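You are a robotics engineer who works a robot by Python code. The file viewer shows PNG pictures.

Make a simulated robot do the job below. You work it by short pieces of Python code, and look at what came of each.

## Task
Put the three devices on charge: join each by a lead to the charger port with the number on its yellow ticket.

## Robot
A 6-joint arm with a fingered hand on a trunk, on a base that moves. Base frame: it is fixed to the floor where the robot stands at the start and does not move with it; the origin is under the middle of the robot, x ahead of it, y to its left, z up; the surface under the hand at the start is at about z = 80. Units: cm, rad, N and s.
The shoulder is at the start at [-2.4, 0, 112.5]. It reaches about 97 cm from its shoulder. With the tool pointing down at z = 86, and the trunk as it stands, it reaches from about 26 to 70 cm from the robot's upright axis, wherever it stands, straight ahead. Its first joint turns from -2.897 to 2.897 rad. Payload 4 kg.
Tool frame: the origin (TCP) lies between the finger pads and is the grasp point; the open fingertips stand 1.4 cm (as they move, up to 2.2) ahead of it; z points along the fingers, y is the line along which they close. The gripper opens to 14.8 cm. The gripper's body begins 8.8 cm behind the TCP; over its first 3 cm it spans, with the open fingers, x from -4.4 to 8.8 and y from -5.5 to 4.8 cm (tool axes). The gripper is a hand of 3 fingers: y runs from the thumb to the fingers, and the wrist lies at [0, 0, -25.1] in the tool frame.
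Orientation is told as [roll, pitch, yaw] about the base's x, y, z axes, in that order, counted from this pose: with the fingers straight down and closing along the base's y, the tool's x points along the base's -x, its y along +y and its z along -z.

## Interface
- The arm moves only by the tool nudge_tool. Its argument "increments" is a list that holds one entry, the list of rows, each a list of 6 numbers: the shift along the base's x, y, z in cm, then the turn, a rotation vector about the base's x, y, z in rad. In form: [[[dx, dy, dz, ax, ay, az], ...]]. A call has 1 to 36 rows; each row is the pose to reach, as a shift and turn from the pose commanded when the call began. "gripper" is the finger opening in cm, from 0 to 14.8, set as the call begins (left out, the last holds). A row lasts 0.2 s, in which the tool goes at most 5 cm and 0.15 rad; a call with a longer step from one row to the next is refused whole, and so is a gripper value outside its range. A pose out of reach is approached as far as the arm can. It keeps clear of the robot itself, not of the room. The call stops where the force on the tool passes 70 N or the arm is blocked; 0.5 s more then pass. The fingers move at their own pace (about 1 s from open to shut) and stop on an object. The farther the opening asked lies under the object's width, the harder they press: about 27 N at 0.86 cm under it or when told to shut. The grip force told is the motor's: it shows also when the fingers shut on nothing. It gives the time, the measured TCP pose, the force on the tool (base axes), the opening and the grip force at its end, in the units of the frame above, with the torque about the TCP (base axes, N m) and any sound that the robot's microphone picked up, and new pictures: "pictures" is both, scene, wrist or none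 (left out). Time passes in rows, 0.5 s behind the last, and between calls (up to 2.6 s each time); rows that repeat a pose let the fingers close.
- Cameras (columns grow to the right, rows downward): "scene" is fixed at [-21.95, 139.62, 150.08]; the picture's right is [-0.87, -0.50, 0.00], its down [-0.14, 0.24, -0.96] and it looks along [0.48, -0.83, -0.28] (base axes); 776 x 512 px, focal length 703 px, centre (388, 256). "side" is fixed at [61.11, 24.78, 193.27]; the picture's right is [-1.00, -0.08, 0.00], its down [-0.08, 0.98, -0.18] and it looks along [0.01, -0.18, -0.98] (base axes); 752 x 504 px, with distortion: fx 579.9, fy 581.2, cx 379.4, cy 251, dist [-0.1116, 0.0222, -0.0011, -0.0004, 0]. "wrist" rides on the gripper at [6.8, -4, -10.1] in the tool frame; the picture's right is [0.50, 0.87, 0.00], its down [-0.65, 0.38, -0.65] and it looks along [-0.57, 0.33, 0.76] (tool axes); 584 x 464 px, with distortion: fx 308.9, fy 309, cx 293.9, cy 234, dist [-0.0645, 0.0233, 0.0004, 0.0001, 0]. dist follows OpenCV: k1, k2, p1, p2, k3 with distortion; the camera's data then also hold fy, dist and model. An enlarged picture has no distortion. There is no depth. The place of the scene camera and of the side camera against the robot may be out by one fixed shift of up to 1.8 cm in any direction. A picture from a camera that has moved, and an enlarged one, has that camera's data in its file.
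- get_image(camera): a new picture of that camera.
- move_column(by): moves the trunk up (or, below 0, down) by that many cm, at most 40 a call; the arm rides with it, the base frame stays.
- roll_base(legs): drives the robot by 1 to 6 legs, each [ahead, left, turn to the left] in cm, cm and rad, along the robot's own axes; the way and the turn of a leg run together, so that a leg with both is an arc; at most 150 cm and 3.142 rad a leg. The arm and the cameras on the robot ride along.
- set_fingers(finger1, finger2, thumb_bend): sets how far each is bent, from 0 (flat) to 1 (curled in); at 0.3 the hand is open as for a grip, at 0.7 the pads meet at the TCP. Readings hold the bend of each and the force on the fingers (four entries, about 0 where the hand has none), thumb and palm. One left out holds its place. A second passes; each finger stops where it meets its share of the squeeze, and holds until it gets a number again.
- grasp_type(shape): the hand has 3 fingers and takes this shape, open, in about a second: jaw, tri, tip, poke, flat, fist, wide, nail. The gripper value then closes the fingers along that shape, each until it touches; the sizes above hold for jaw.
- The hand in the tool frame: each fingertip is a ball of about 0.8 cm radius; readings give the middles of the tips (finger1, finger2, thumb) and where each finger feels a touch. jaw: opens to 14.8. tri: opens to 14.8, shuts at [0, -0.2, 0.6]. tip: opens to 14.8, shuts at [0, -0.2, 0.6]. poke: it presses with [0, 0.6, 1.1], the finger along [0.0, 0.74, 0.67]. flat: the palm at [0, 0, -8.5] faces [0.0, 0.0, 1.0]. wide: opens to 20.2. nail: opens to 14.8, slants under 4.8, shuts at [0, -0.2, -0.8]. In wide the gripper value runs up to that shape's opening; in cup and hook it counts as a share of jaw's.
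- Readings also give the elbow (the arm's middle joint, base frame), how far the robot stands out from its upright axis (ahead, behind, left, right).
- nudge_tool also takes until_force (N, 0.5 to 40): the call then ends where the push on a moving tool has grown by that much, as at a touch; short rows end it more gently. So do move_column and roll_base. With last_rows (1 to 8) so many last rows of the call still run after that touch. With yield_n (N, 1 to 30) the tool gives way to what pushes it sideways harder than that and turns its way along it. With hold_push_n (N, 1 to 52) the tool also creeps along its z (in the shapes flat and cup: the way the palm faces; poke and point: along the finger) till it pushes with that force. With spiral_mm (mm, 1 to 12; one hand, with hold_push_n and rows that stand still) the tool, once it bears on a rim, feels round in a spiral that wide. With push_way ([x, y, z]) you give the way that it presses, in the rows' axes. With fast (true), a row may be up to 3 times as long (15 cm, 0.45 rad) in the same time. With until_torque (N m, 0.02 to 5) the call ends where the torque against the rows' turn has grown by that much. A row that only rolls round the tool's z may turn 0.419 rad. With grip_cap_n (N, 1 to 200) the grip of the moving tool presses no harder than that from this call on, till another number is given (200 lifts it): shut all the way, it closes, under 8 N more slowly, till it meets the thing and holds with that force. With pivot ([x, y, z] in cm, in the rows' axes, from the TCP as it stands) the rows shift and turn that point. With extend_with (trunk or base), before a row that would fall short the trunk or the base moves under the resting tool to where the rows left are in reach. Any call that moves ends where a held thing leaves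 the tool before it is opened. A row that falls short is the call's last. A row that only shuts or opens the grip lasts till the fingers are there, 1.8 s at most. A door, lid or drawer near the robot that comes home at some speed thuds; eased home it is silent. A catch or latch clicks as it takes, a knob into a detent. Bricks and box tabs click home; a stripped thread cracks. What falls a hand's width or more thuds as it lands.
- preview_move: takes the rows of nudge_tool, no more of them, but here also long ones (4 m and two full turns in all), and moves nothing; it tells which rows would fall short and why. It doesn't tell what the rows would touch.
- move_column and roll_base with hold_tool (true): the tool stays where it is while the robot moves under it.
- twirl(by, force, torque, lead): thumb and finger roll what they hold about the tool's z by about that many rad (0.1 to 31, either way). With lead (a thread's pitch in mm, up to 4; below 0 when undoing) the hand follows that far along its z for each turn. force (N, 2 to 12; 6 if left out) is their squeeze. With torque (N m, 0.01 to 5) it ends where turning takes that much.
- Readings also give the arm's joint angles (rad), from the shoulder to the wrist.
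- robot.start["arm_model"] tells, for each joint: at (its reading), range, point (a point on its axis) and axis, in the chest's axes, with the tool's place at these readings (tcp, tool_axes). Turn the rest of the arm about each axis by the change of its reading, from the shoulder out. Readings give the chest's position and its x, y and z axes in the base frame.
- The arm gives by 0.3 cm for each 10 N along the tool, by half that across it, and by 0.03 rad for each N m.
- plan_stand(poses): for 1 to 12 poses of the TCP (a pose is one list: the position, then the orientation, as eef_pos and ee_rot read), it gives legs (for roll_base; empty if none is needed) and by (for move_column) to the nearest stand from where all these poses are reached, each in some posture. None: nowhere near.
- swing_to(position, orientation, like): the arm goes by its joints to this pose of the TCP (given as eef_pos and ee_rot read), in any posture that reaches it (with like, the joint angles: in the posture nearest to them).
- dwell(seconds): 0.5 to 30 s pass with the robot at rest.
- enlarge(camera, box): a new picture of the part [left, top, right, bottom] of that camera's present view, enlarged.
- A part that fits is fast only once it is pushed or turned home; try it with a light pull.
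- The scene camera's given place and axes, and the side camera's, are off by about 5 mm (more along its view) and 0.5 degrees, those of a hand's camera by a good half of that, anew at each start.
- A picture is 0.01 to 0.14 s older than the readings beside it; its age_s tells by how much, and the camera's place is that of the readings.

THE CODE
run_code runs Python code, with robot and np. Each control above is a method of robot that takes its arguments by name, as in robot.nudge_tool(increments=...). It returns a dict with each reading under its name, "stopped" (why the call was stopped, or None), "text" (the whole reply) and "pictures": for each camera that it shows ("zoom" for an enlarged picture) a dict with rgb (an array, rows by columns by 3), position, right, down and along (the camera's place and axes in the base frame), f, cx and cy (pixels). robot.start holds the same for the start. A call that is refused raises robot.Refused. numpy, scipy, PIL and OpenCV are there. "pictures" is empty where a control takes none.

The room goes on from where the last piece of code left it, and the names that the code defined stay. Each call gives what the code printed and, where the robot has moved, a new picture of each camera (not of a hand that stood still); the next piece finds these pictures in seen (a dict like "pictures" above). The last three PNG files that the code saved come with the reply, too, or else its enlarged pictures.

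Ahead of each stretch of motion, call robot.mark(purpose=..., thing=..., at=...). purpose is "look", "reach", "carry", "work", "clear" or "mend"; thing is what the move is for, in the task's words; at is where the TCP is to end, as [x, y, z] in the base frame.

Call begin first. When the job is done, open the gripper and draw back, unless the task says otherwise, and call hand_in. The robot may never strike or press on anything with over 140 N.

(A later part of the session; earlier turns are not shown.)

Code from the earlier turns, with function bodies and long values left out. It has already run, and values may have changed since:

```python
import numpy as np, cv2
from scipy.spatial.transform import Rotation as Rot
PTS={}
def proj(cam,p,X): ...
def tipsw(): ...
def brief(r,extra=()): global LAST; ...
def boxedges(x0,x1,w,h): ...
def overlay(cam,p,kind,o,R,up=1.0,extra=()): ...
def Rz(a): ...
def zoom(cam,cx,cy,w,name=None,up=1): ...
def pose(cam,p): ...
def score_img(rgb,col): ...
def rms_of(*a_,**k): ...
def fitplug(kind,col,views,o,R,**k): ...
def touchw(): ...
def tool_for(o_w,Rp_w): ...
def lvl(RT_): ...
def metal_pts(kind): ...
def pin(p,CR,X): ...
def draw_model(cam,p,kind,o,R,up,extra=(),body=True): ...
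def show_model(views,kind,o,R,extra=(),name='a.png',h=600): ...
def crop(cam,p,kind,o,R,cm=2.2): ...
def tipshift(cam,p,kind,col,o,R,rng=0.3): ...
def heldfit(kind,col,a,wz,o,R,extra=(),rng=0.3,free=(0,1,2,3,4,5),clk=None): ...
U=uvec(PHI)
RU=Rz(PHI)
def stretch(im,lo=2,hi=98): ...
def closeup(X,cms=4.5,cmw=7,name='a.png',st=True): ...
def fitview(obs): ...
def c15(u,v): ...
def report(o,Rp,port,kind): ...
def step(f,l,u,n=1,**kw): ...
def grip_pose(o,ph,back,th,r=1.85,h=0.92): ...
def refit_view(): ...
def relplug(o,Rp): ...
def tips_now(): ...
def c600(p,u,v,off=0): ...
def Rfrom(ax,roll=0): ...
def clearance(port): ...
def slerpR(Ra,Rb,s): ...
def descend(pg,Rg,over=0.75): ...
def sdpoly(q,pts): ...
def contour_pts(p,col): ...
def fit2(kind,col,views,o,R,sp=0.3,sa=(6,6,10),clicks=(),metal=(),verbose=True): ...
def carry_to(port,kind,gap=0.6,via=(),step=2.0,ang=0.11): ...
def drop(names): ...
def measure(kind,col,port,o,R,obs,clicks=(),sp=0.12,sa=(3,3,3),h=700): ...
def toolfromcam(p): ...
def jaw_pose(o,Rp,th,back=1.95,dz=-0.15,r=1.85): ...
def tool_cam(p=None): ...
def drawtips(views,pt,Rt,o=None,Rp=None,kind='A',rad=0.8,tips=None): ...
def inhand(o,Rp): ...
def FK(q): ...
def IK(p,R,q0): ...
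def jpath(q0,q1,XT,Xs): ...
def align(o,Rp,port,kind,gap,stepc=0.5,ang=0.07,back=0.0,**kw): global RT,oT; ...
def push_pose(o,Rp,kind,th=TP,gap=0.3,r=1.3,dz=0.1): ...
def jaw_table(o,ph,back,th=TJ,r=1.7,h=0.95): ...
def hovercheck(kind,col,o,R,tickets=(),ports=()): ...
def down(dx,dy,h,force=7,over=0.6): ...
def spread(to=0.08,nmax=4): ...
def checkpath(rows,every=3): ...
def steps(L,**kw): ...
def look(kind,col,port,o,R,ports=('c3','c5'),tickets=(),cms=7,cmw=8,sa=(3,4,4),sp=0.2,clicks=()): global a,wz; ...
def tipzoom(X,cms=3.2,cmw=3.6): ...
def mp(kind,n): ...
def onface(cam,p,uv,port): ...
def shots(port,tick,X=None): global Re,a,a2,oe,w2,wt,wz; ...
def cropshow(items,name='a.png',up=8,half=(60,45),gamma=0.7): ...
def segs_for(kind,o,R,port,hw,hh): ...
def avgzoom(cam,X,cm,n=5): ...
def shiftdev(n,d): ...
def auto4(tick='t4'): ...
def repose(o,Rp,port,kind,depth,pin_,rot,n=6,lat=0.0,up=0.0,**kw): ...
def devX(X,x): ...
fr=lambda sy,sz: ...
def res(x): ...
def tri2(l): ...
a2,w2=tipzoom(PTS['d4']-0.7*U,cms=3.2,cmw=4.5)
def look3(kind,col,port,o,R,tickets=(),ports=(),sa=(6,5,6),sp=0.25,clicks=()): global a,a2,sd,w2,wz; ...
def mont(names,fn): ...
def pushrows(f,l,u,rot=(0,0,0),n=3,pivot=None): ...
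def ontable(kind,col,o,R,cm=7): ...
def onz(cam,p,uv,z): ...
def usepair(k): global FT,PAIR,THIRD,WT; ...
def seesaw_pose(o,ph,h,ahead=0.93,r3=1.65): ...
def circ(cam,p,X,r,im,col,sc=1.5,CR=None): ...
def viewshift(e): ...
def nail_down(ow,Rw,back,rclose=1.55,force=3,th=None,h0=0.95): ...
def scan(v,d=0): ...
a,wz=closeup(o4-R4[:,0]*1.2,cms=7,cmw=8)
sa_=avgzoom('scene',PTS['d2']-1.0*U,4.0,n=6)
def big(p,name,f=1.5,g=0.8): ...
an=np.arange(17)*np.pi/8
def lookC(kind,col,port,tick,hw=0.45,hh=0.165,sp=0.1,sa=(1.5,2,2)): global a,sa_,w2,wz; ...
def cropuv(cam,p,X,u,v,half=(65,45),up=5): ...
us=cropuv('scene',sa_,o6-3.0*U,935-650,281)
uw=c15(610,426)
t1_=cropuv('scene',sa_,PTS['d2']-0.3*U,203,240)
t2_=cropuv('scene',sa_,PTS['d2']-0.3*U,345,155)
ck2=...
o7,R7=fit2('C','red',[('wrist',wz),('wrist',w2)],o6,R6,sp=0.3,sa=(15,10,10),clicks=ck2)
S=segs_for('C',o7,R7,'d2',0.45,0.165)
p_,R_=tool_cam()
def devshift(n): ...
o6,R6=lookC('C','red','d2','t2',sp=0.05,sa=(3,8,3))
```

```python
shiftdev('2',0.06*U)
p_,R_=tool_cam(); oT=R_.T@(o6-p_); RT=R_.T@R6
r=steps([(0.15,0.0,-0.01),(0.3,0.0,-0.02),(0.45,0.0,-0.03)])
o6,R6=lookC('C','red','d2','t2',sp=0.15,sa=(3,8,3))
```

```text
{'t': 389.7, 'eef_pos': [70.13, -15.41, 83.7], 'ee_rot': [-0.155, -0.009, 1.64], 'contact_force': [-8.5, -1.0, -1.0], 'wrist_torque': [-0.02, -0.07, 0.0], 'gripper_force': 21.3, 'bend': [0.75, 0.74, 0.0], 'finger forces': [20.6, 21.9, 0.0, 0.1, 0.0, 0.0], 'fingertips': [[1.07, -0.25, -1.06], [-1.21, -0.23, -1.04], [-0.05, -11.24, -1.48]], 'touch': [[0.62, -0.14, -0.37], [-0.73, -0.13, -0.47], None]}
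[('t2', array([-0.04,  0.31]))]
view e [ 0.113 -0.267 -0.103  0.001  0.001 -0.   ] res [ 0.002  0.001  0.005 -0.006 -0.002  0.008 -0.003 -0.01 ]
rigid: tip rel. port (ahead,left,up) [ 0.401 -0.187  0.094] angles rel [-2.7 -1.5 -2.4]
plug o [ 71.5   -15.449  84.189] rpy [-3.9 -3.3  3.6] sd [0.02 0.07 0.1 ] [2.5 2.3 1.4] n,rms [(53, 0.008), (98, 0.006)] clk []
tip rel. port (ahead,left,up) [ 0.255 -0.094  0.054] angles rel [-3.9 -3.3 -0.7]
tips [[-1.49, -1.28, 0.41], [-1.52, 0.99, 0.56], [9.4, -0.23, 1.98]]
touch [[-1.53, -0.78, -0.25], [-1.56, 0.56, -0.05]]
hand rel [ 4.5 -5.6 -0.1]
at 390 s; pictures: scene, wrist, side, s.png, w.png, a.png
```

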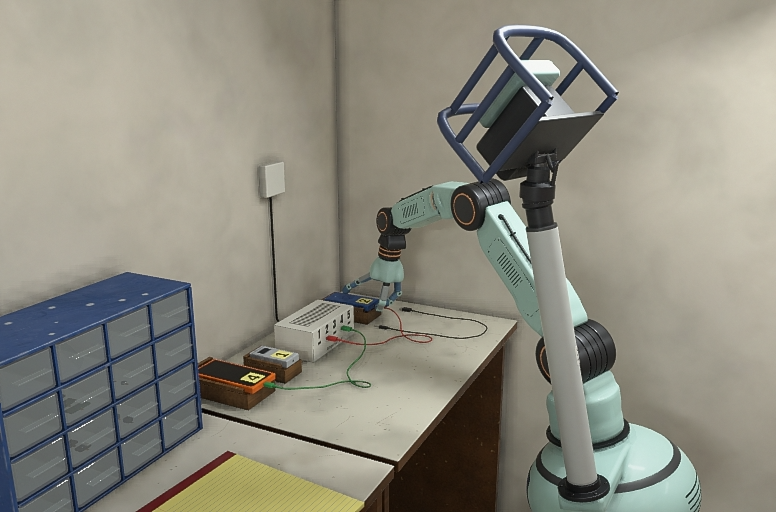

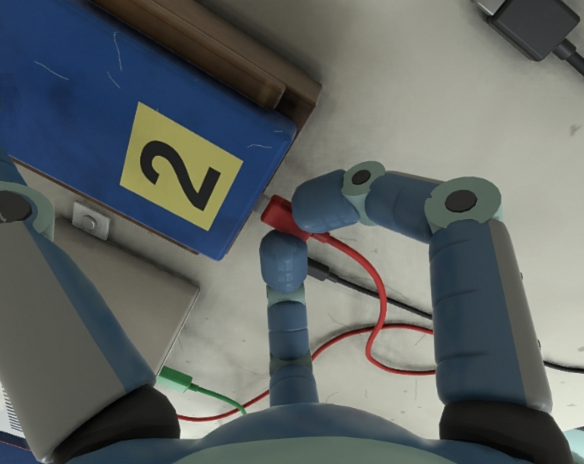

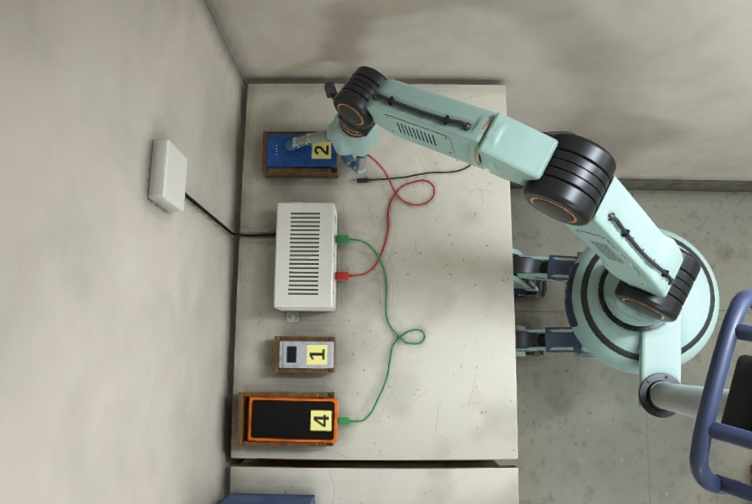

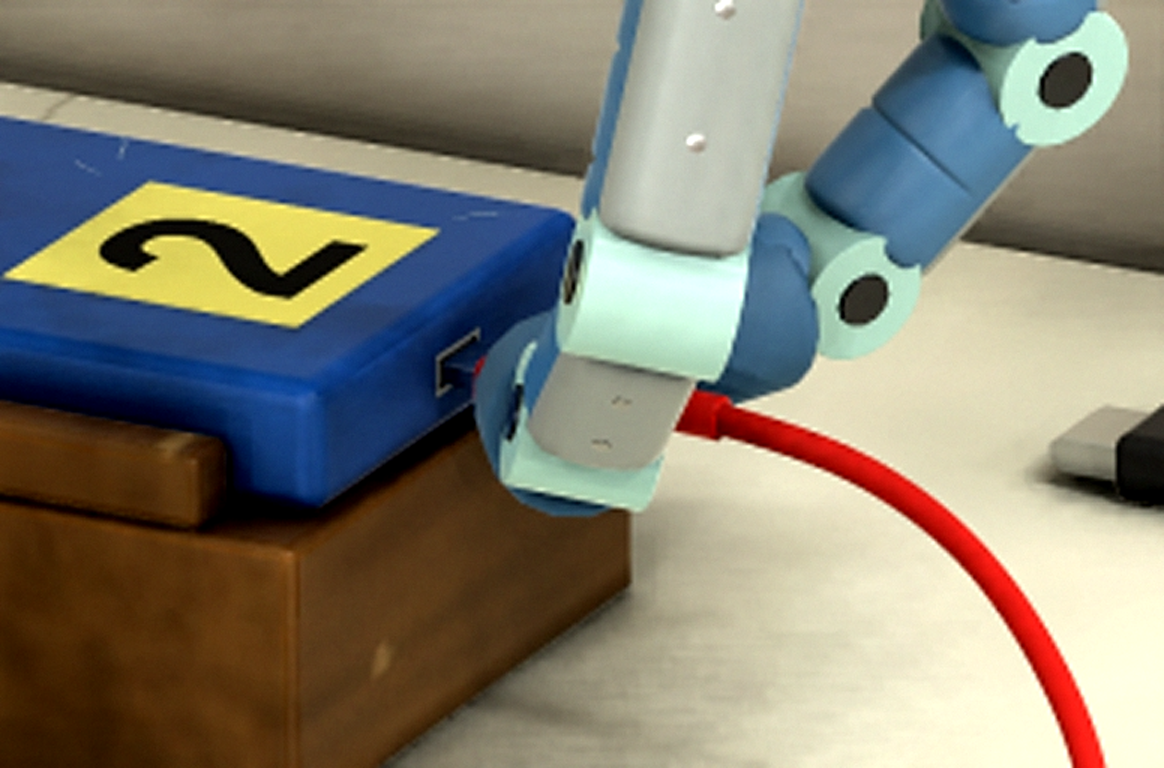

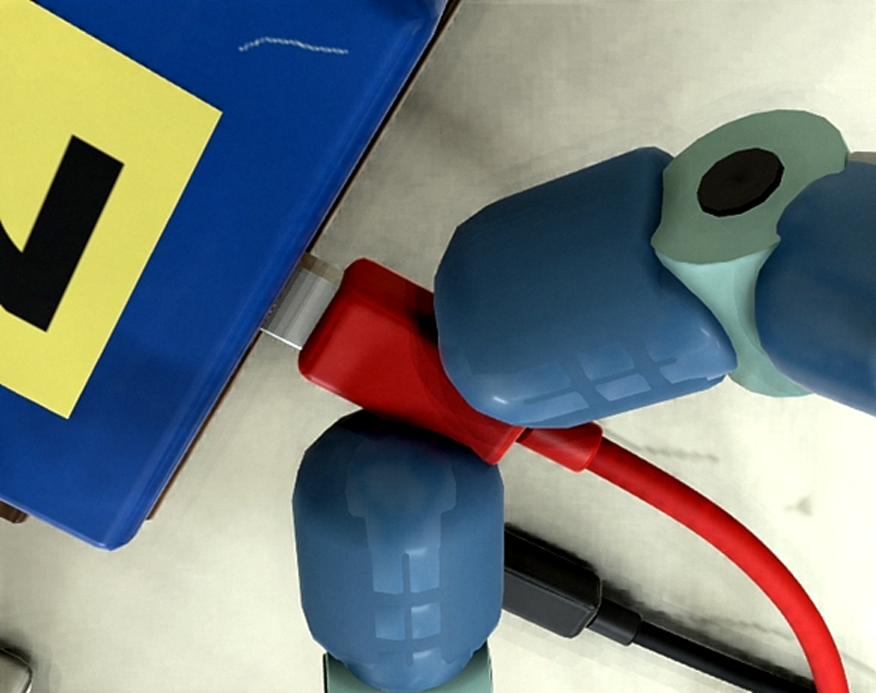

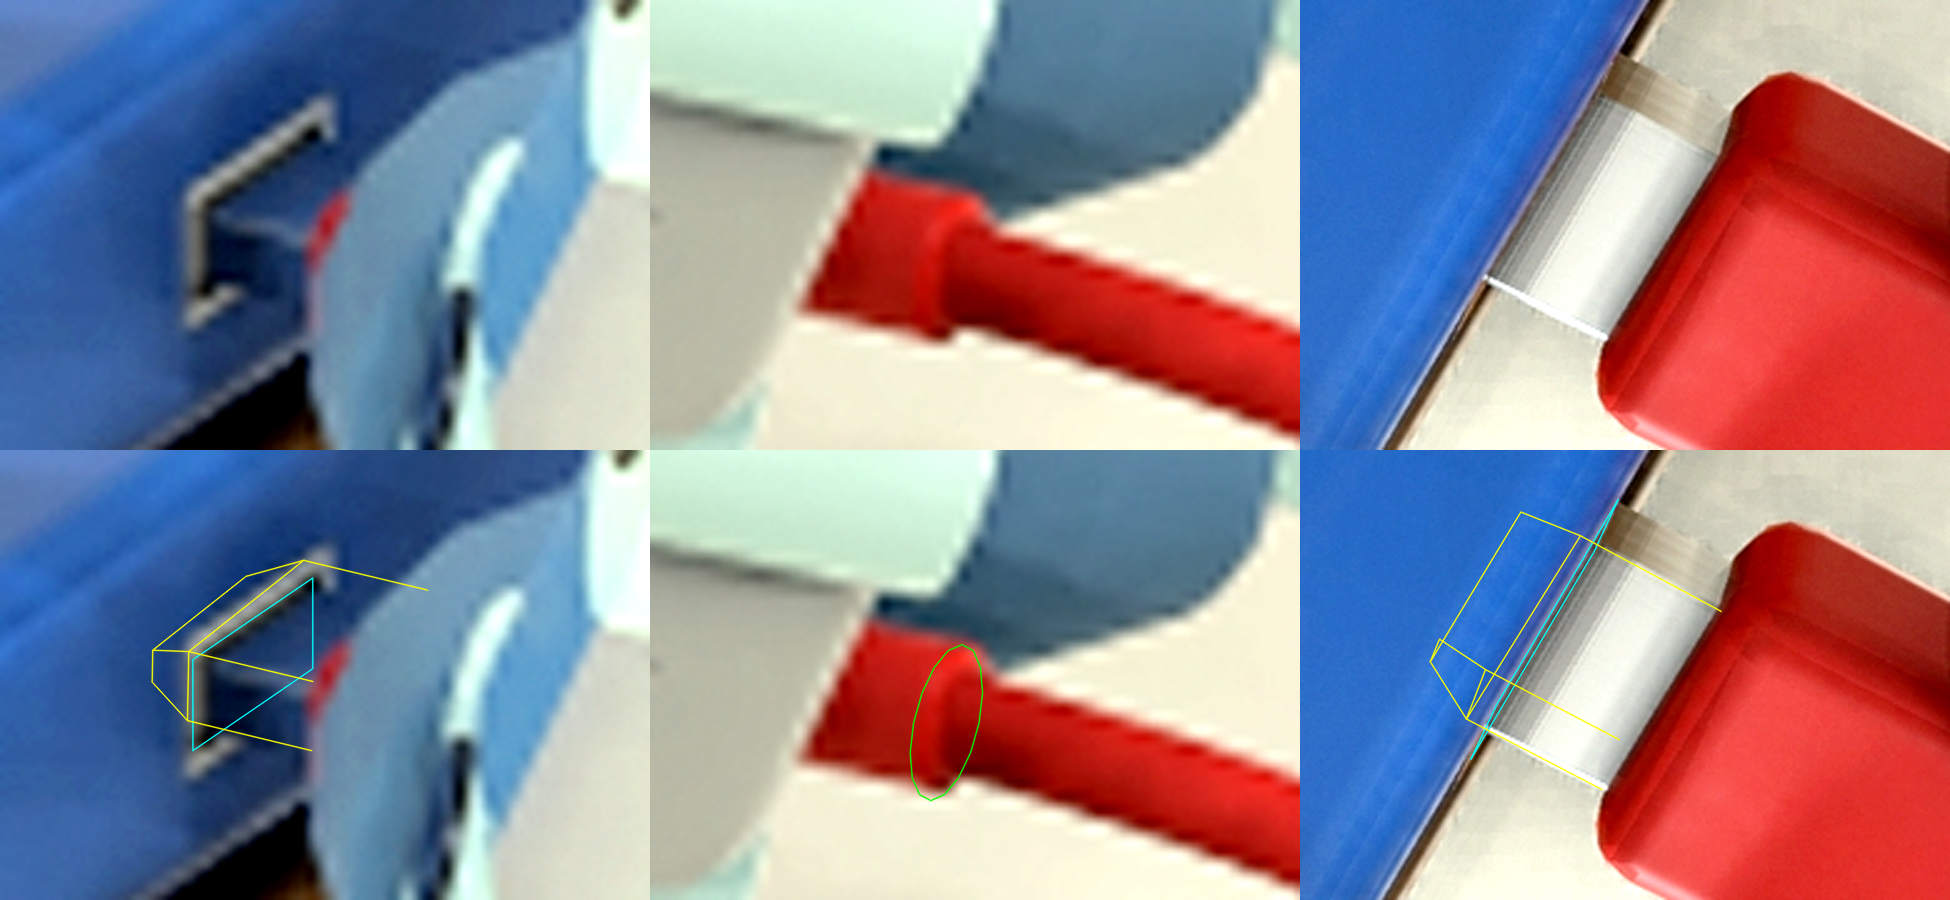

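```python
p_,R_=tool_cam(); oT=R_.T@(o6-p_); RT=R_.T@R6
r=steps([(0.15,0.01,0.02),(0.3,0.02,0.04),(0.45,0.03,0.06),(0.6,0.04,0.07)])
o6,R6=lookC('C','red','d2','t2',sp=0.15,sa=(3,8,3))
```

```text
{'t': 390.9, 'eef_pos': [70.6, -15.37, 83.75], 'ee_rot': [-0.155, -0.009, 1.64], 'contact_force': [-7.1, -0.1, -0.2], 'wrist_torque': [0.0, -0.04, 0.0], 'gripper_force': 21.7, 'bend': [0.75, 0.74, 0.0], 'finger forces': [21.3, 22.1, 0.1, 0.0, 0.0, 0.0], 'fingertips': [[1.05, -0.2, -1.02], [-1.2, -0.09, -0.97], [0.06, -11.18, -1.43]], 'touch': [[0.6, -0.09, -0.27], [-0.71, -0.14, -0.28], None]}
[('t2', array([0.08, 0.2 ]))]
view e [ 0.167 -0.072 -0.099  0.     0.001 -0.001] res [ 0.003 -0.003  0.007 -0.002 -0.008  0.007 -0.004 -0.006]
rigid: tip rel. port (ahead,left,up) [ 0.933 -0.06   0.198] angles rel [-3.9 -3.3 -0.7]
plug o [ 72.075 -15.424  84.242] rpy [-6.  -4.5  4.8] sd [0.08 0.09 0.11] [2.7 5.2 2.8] n,rms [(17, 0.03), (37, 0.026)] clk []
tip rel. port (ahead,left,up) [ 0.829 -0.099  0.121] angles rel [-6.  -4.5  0.5]
tips [[-1.44, -1.2, 0.45], [-1.51, 1.04, 0.64], [9.49, -0.53, 1.77]]
touch [[-1.49, -0.67, -0.26], [-1.42, 0.63, -0.09]]
hand rel [ 6.5 -4.2 -1.4]
at 391 s; pictures: scene, wrist, side, s.png, w.png, a.png
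```

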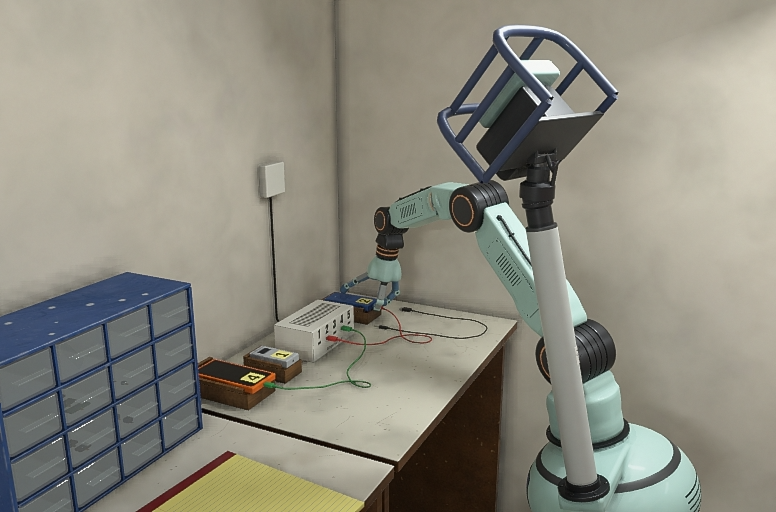

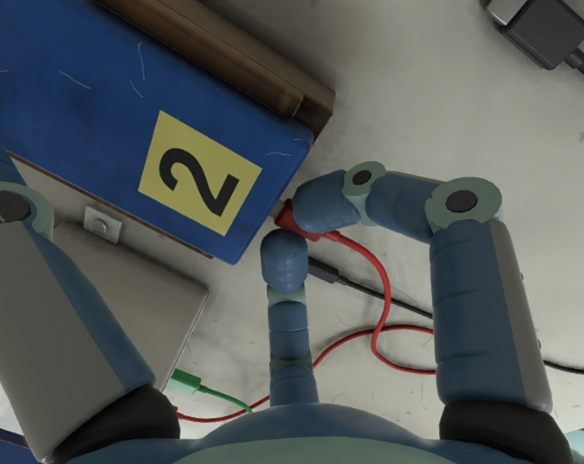

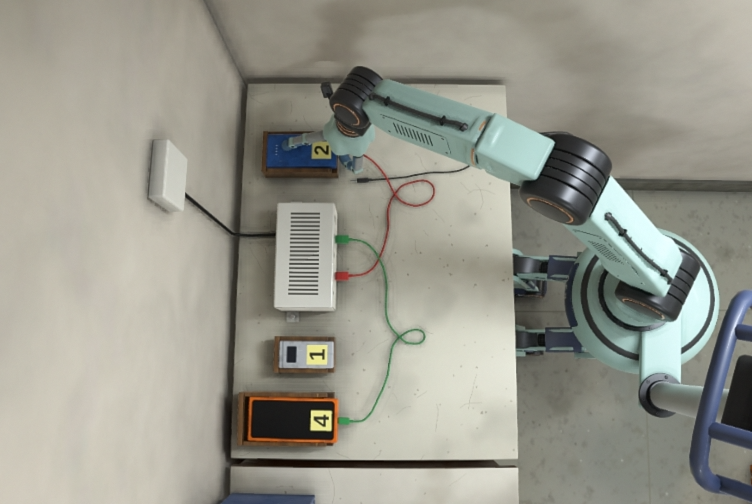

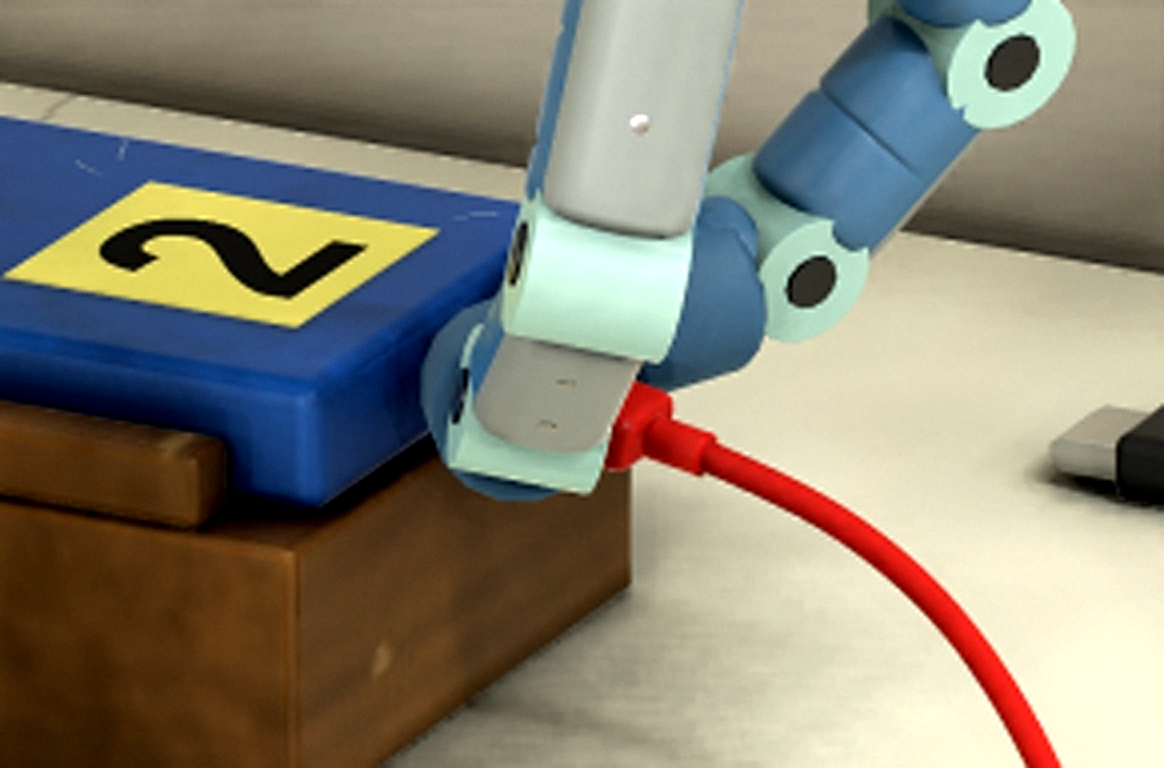

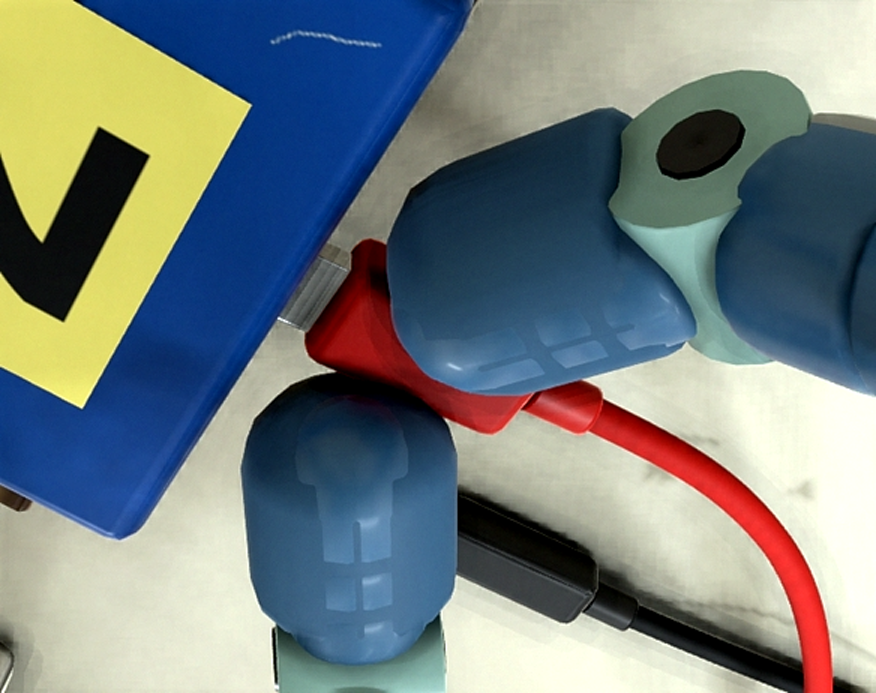

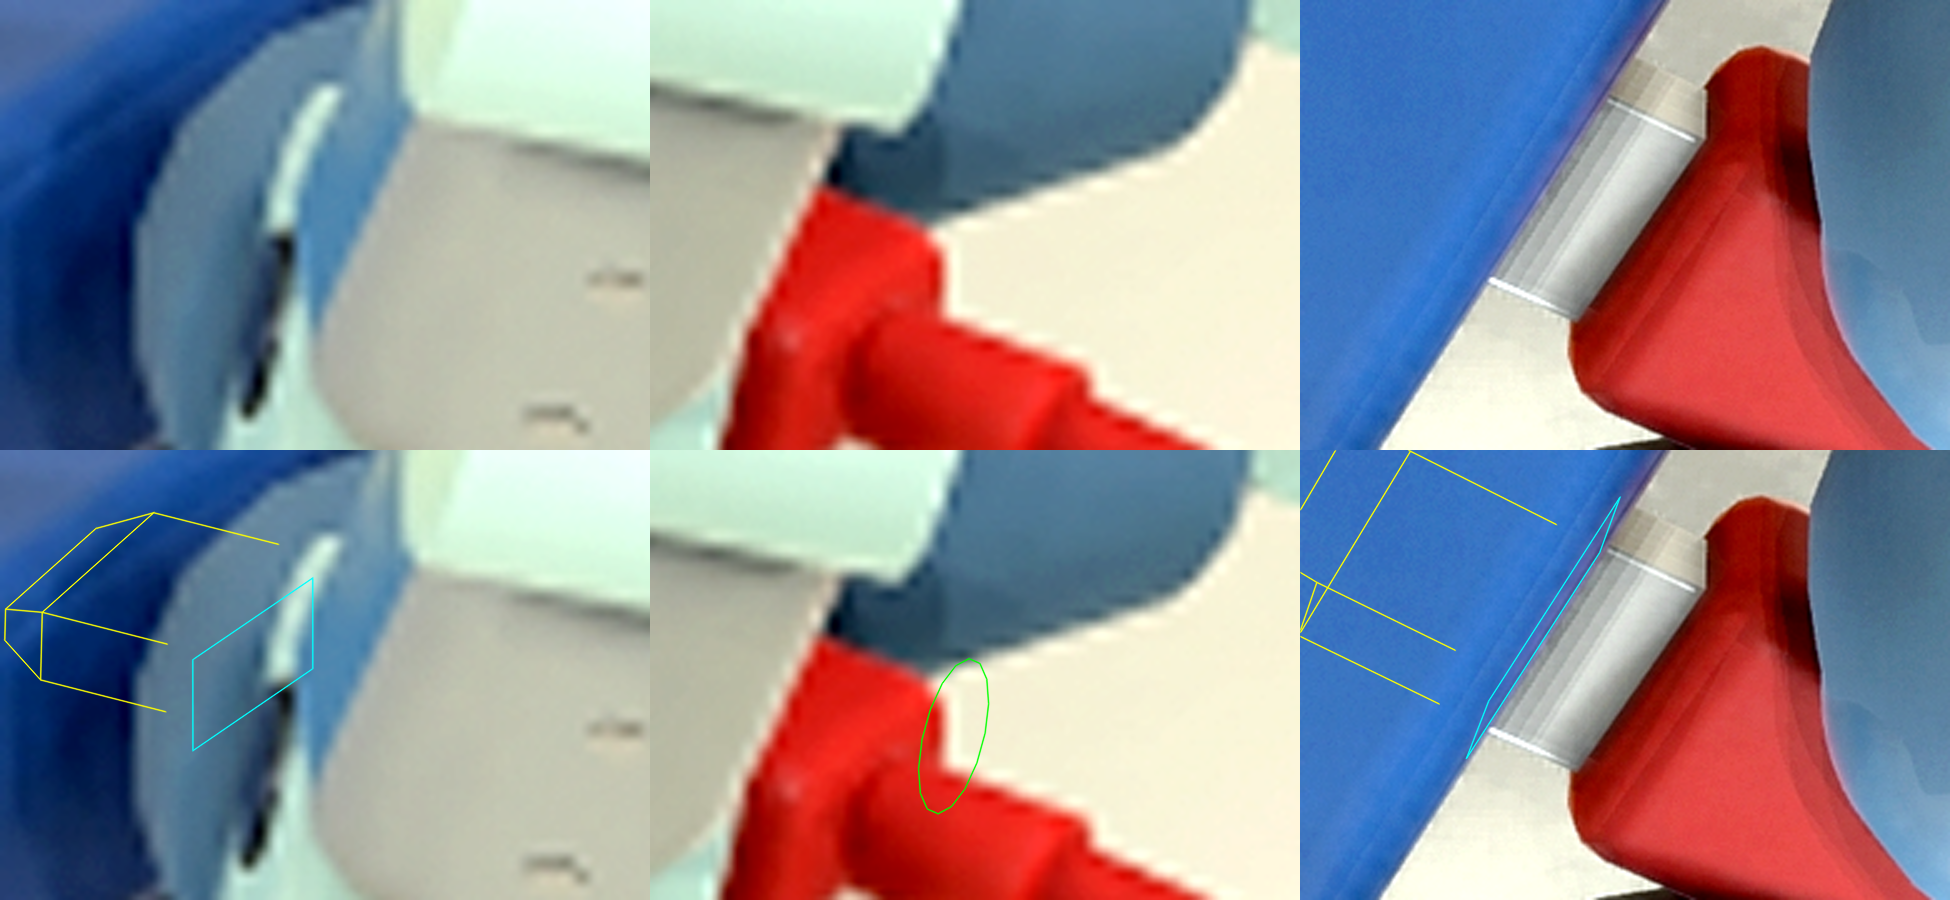

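```python
Rg=RU@Rot.from_euler('y',-9,degrees=True).as_matrix(); og=PTS['d2']+0.3*U-Rg@[0.66,0,0]
us=cropuv('scene',sa_,o6-3.0*U,1062-650,432); uw=c15(597,411)
ck2=[('scene',sa_,(-2.9,0,0),us),('wrist',wz,(-2.9,0,0),uw)]
o7,R7=fit2('C','red',[('wrist',wz),('wrist',w2),('scene',sa_)],og,Rg,sp=0.15,sa=(5,8,5),clicks=ck2); report(o7,R7,'d2','C'); inhand(o7,R7)
show_model([('scene',sa_),('wrist',wz)],'C',o7,R7,name='a.png',h=700)
```

```text
plug o [ 71.565 -15.349  84.034] rpy [-2.2 -8.5  5.1] sd [0.01 0.02 0.02] [2.4 0.9 0.7] n,rms [(38, 0.018), (75, 0.016), (15, 0.024)] clk [ 0.02 -0.01 -0.04 -0.01]
tip rel. port (ahead,left,up) [ 0.321  0.017 -0.042] angles rel [-2.2 -8.5  0.8]
tips [[-0.88, -1.29, 0.75], [-0.94, 0.96, 0.8], [10.12, -0.56, 1.26]]
touch [[-0.97, -0.81, 0.02], [-0.89, 0.5, 0.09]]
hand rel [ 2.6 -0.3 -1.3]
at 391 s; pictures: a.png
```

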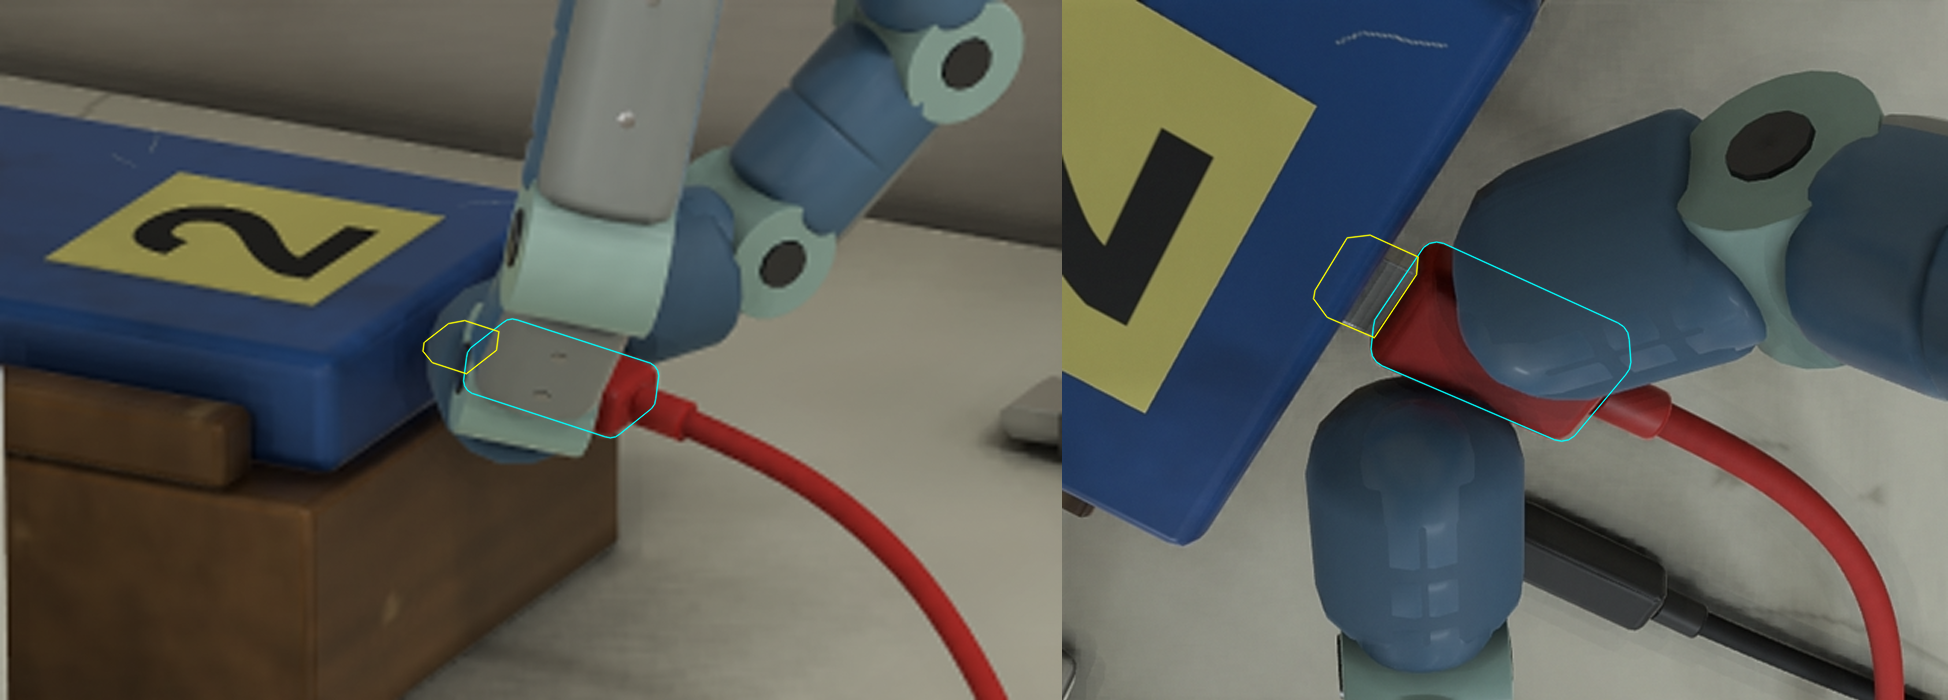

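```python
r=steps([(-0.2,0,0),(-0.3,0,0)],grip_cap_n=2)
a,wz=closeup(PTS['d2']-1.6*U,cms=7,cmw=8)
```

```text
{'t': 391.4, 'eef_pos': [70.55, -15.35, 83.75], 'ee_rot': [-0.157, -0.009, 1.64], 'contact_force': [-3.4, -0.8, 1.1], 'wrist_torque': [0.05, -0.01, -0.01], 'gripper_force': 13.4, 'bend': [0.75, 0.74, 0.0], 'finger forces': [13.7, 13.2, 0.0, 0.0, 0.0, 0.1], 'fingertips': [[1.05, -0.2, -1.02], [-1.11, -0.18, -0.91], [0.06, -11.18, -1.43]], 'touch': [[0.6, -0.07, -0.3], [-0.7, -0.15, -0.26], None]}
at 391 s; pictures: scene, wrist, side, s.png, w.png
```

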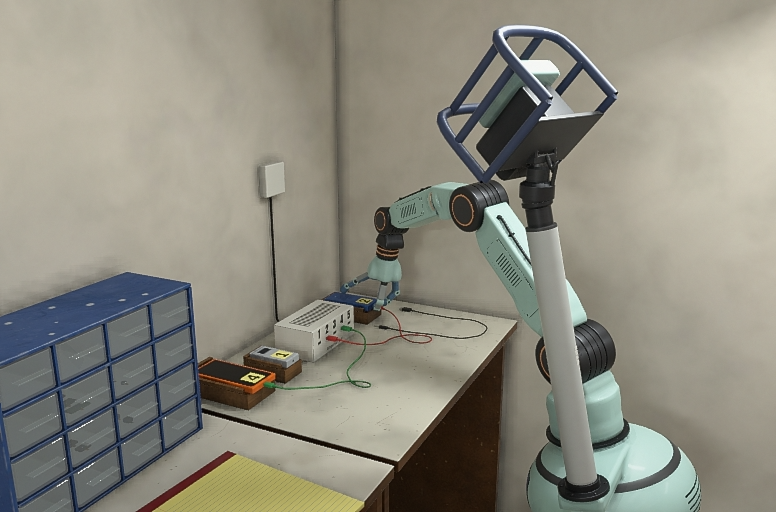

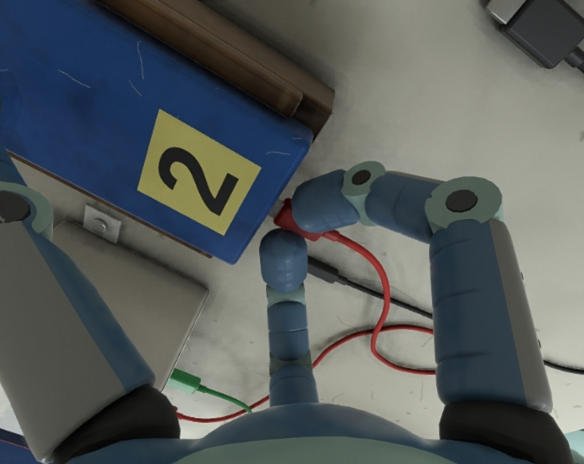

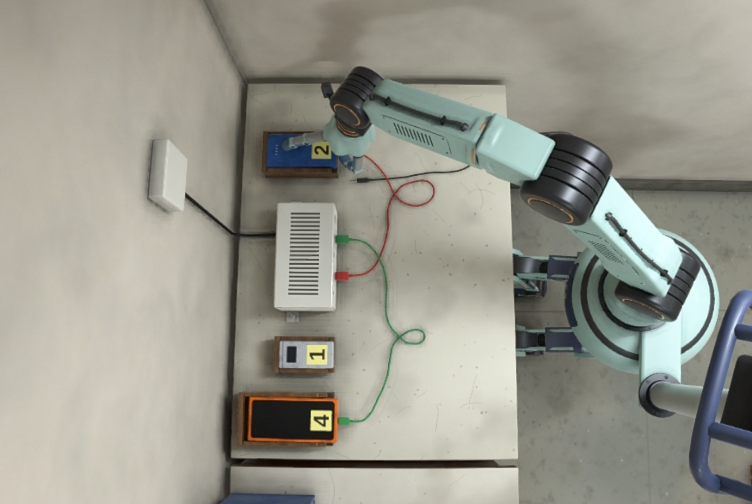

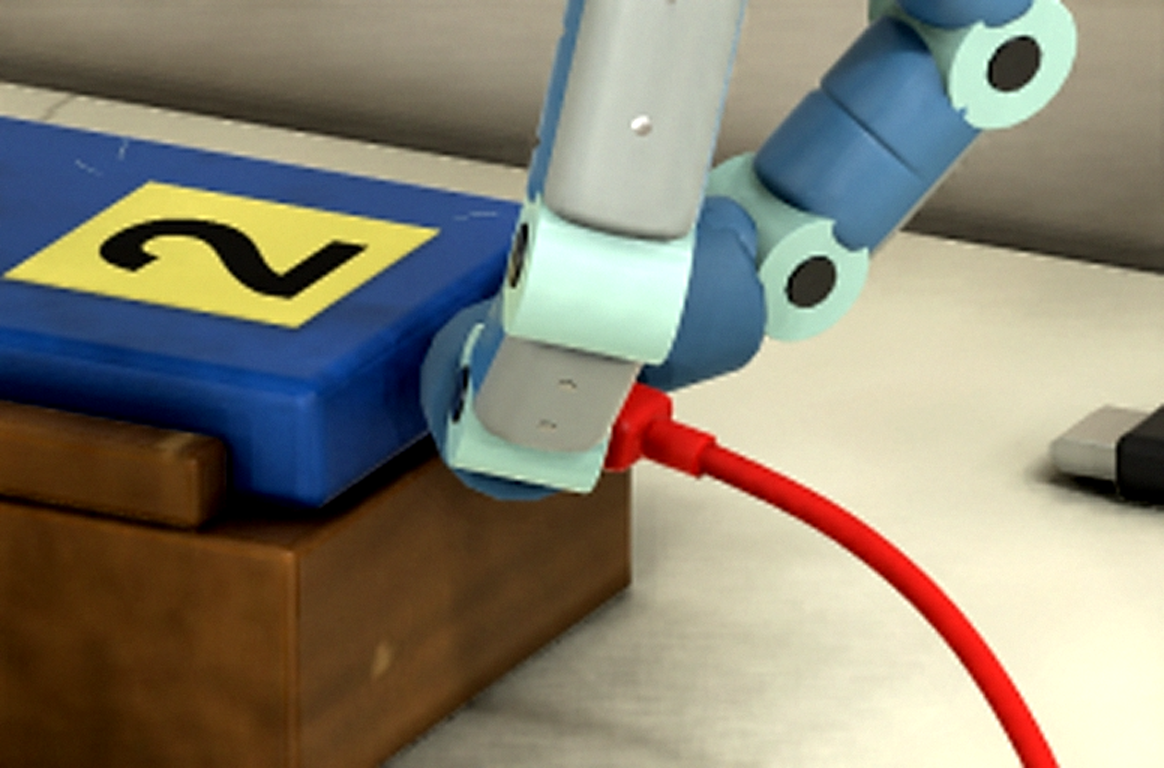

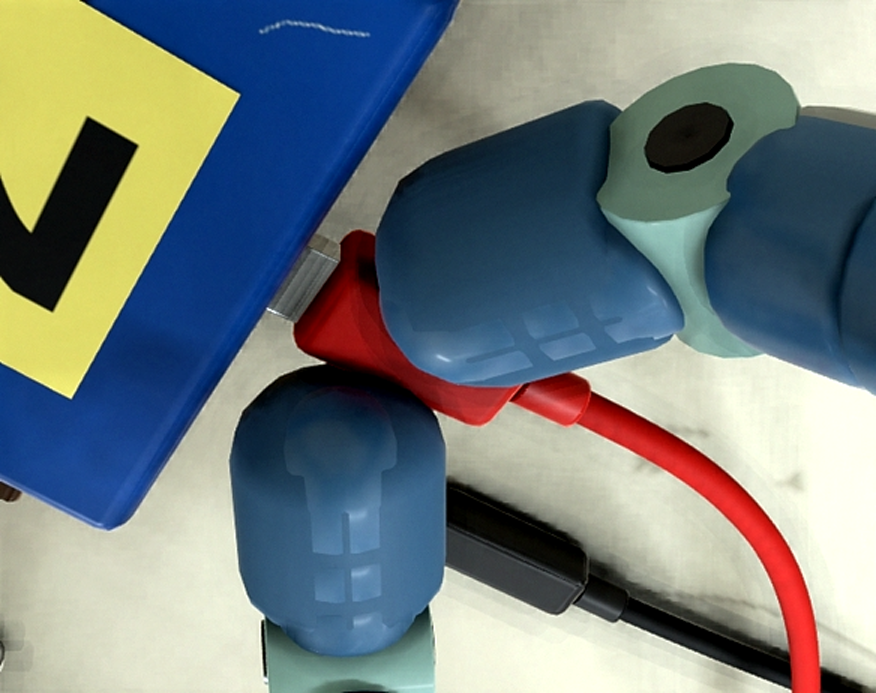

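```python
r=steps([(-0.06,0,0),(-0.12,0,0)])
```

```text
{'t': 392.0, 'eef_pos': [70.6, -15.31, 83.82], 'ee_rot': [-0.157, -0.009, 1.64], 'contact_force': [-0.4, -1.3, -1.5], 'wrist_torque': [0.0, -0.02, -0.05], 'gripper_force': 12.3, 'bend': [0.75, 0.74, 0.0], 'finger forces': [12.6, 12.2, 0.0, 0.0, 0.1, 0.0], 'fingertips': [[1.18, -0.21, -1.03], [-1.11, -0.18, -0.91], [0.03, -11.24, -1.52]], 'touch': [[0.61, -0.16, -0.26], [-0.56, -0.16, -0.33], None]}
at 392 s; pictures: scene, wrist, side
```

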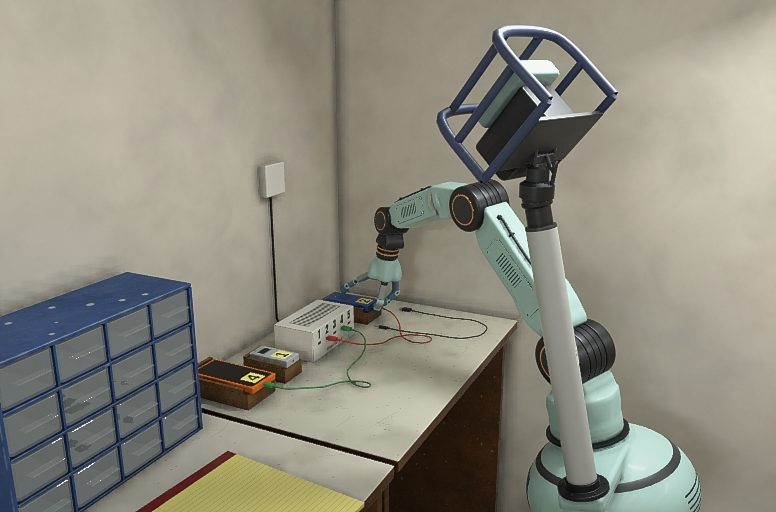

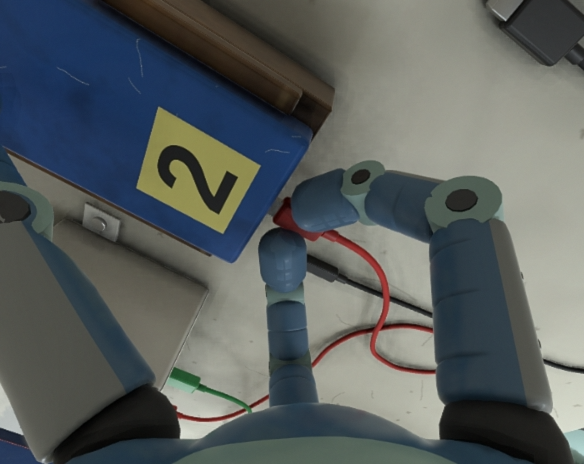

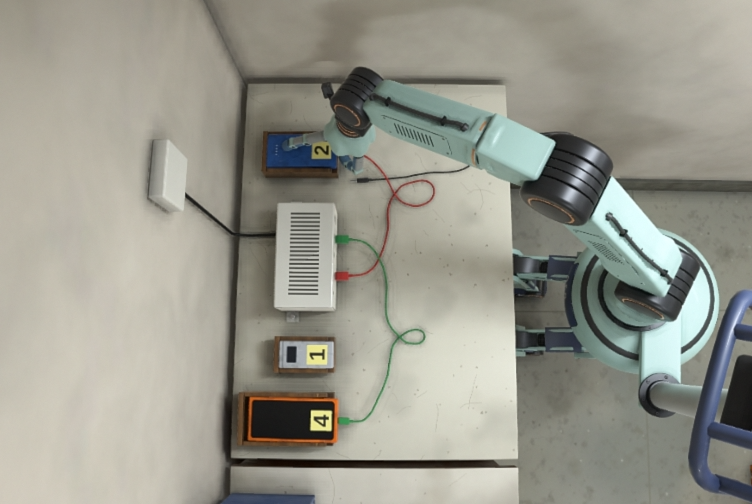

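```python
r=brief(robot.set_fingers(finger1=0.45,finger2=0.45))
a,wz=closeup(PTS['d2']-1.6*U,cms=7,cmw=8)
```

```text
{'t': 393.3, 'eef_pos': [70.59, -15.31, 83.81], 'ee_rot': [-0.155, -0.009, 1.64], 'contact_force': [0.1, 0.0, 0.1], 'mean force': [-0.11, 0.03, 0.52], 'wrist_torque': [-0.01, 0.0, 0.01], 'gripper_force': 0.0, 'bend': [0.72, 0.72, 0.0], 'finger forces': [0.0, 0.1, 0.0, 0.0, 0.0, 0.1], 'fingertips': [[1.34, 0.19, -0.77], [-1.37, 0.2, -0.75], [0.03, -11.24, -1.52]]}
at 393 s; pictures: scene, wrist, side, s.png, w.png
```

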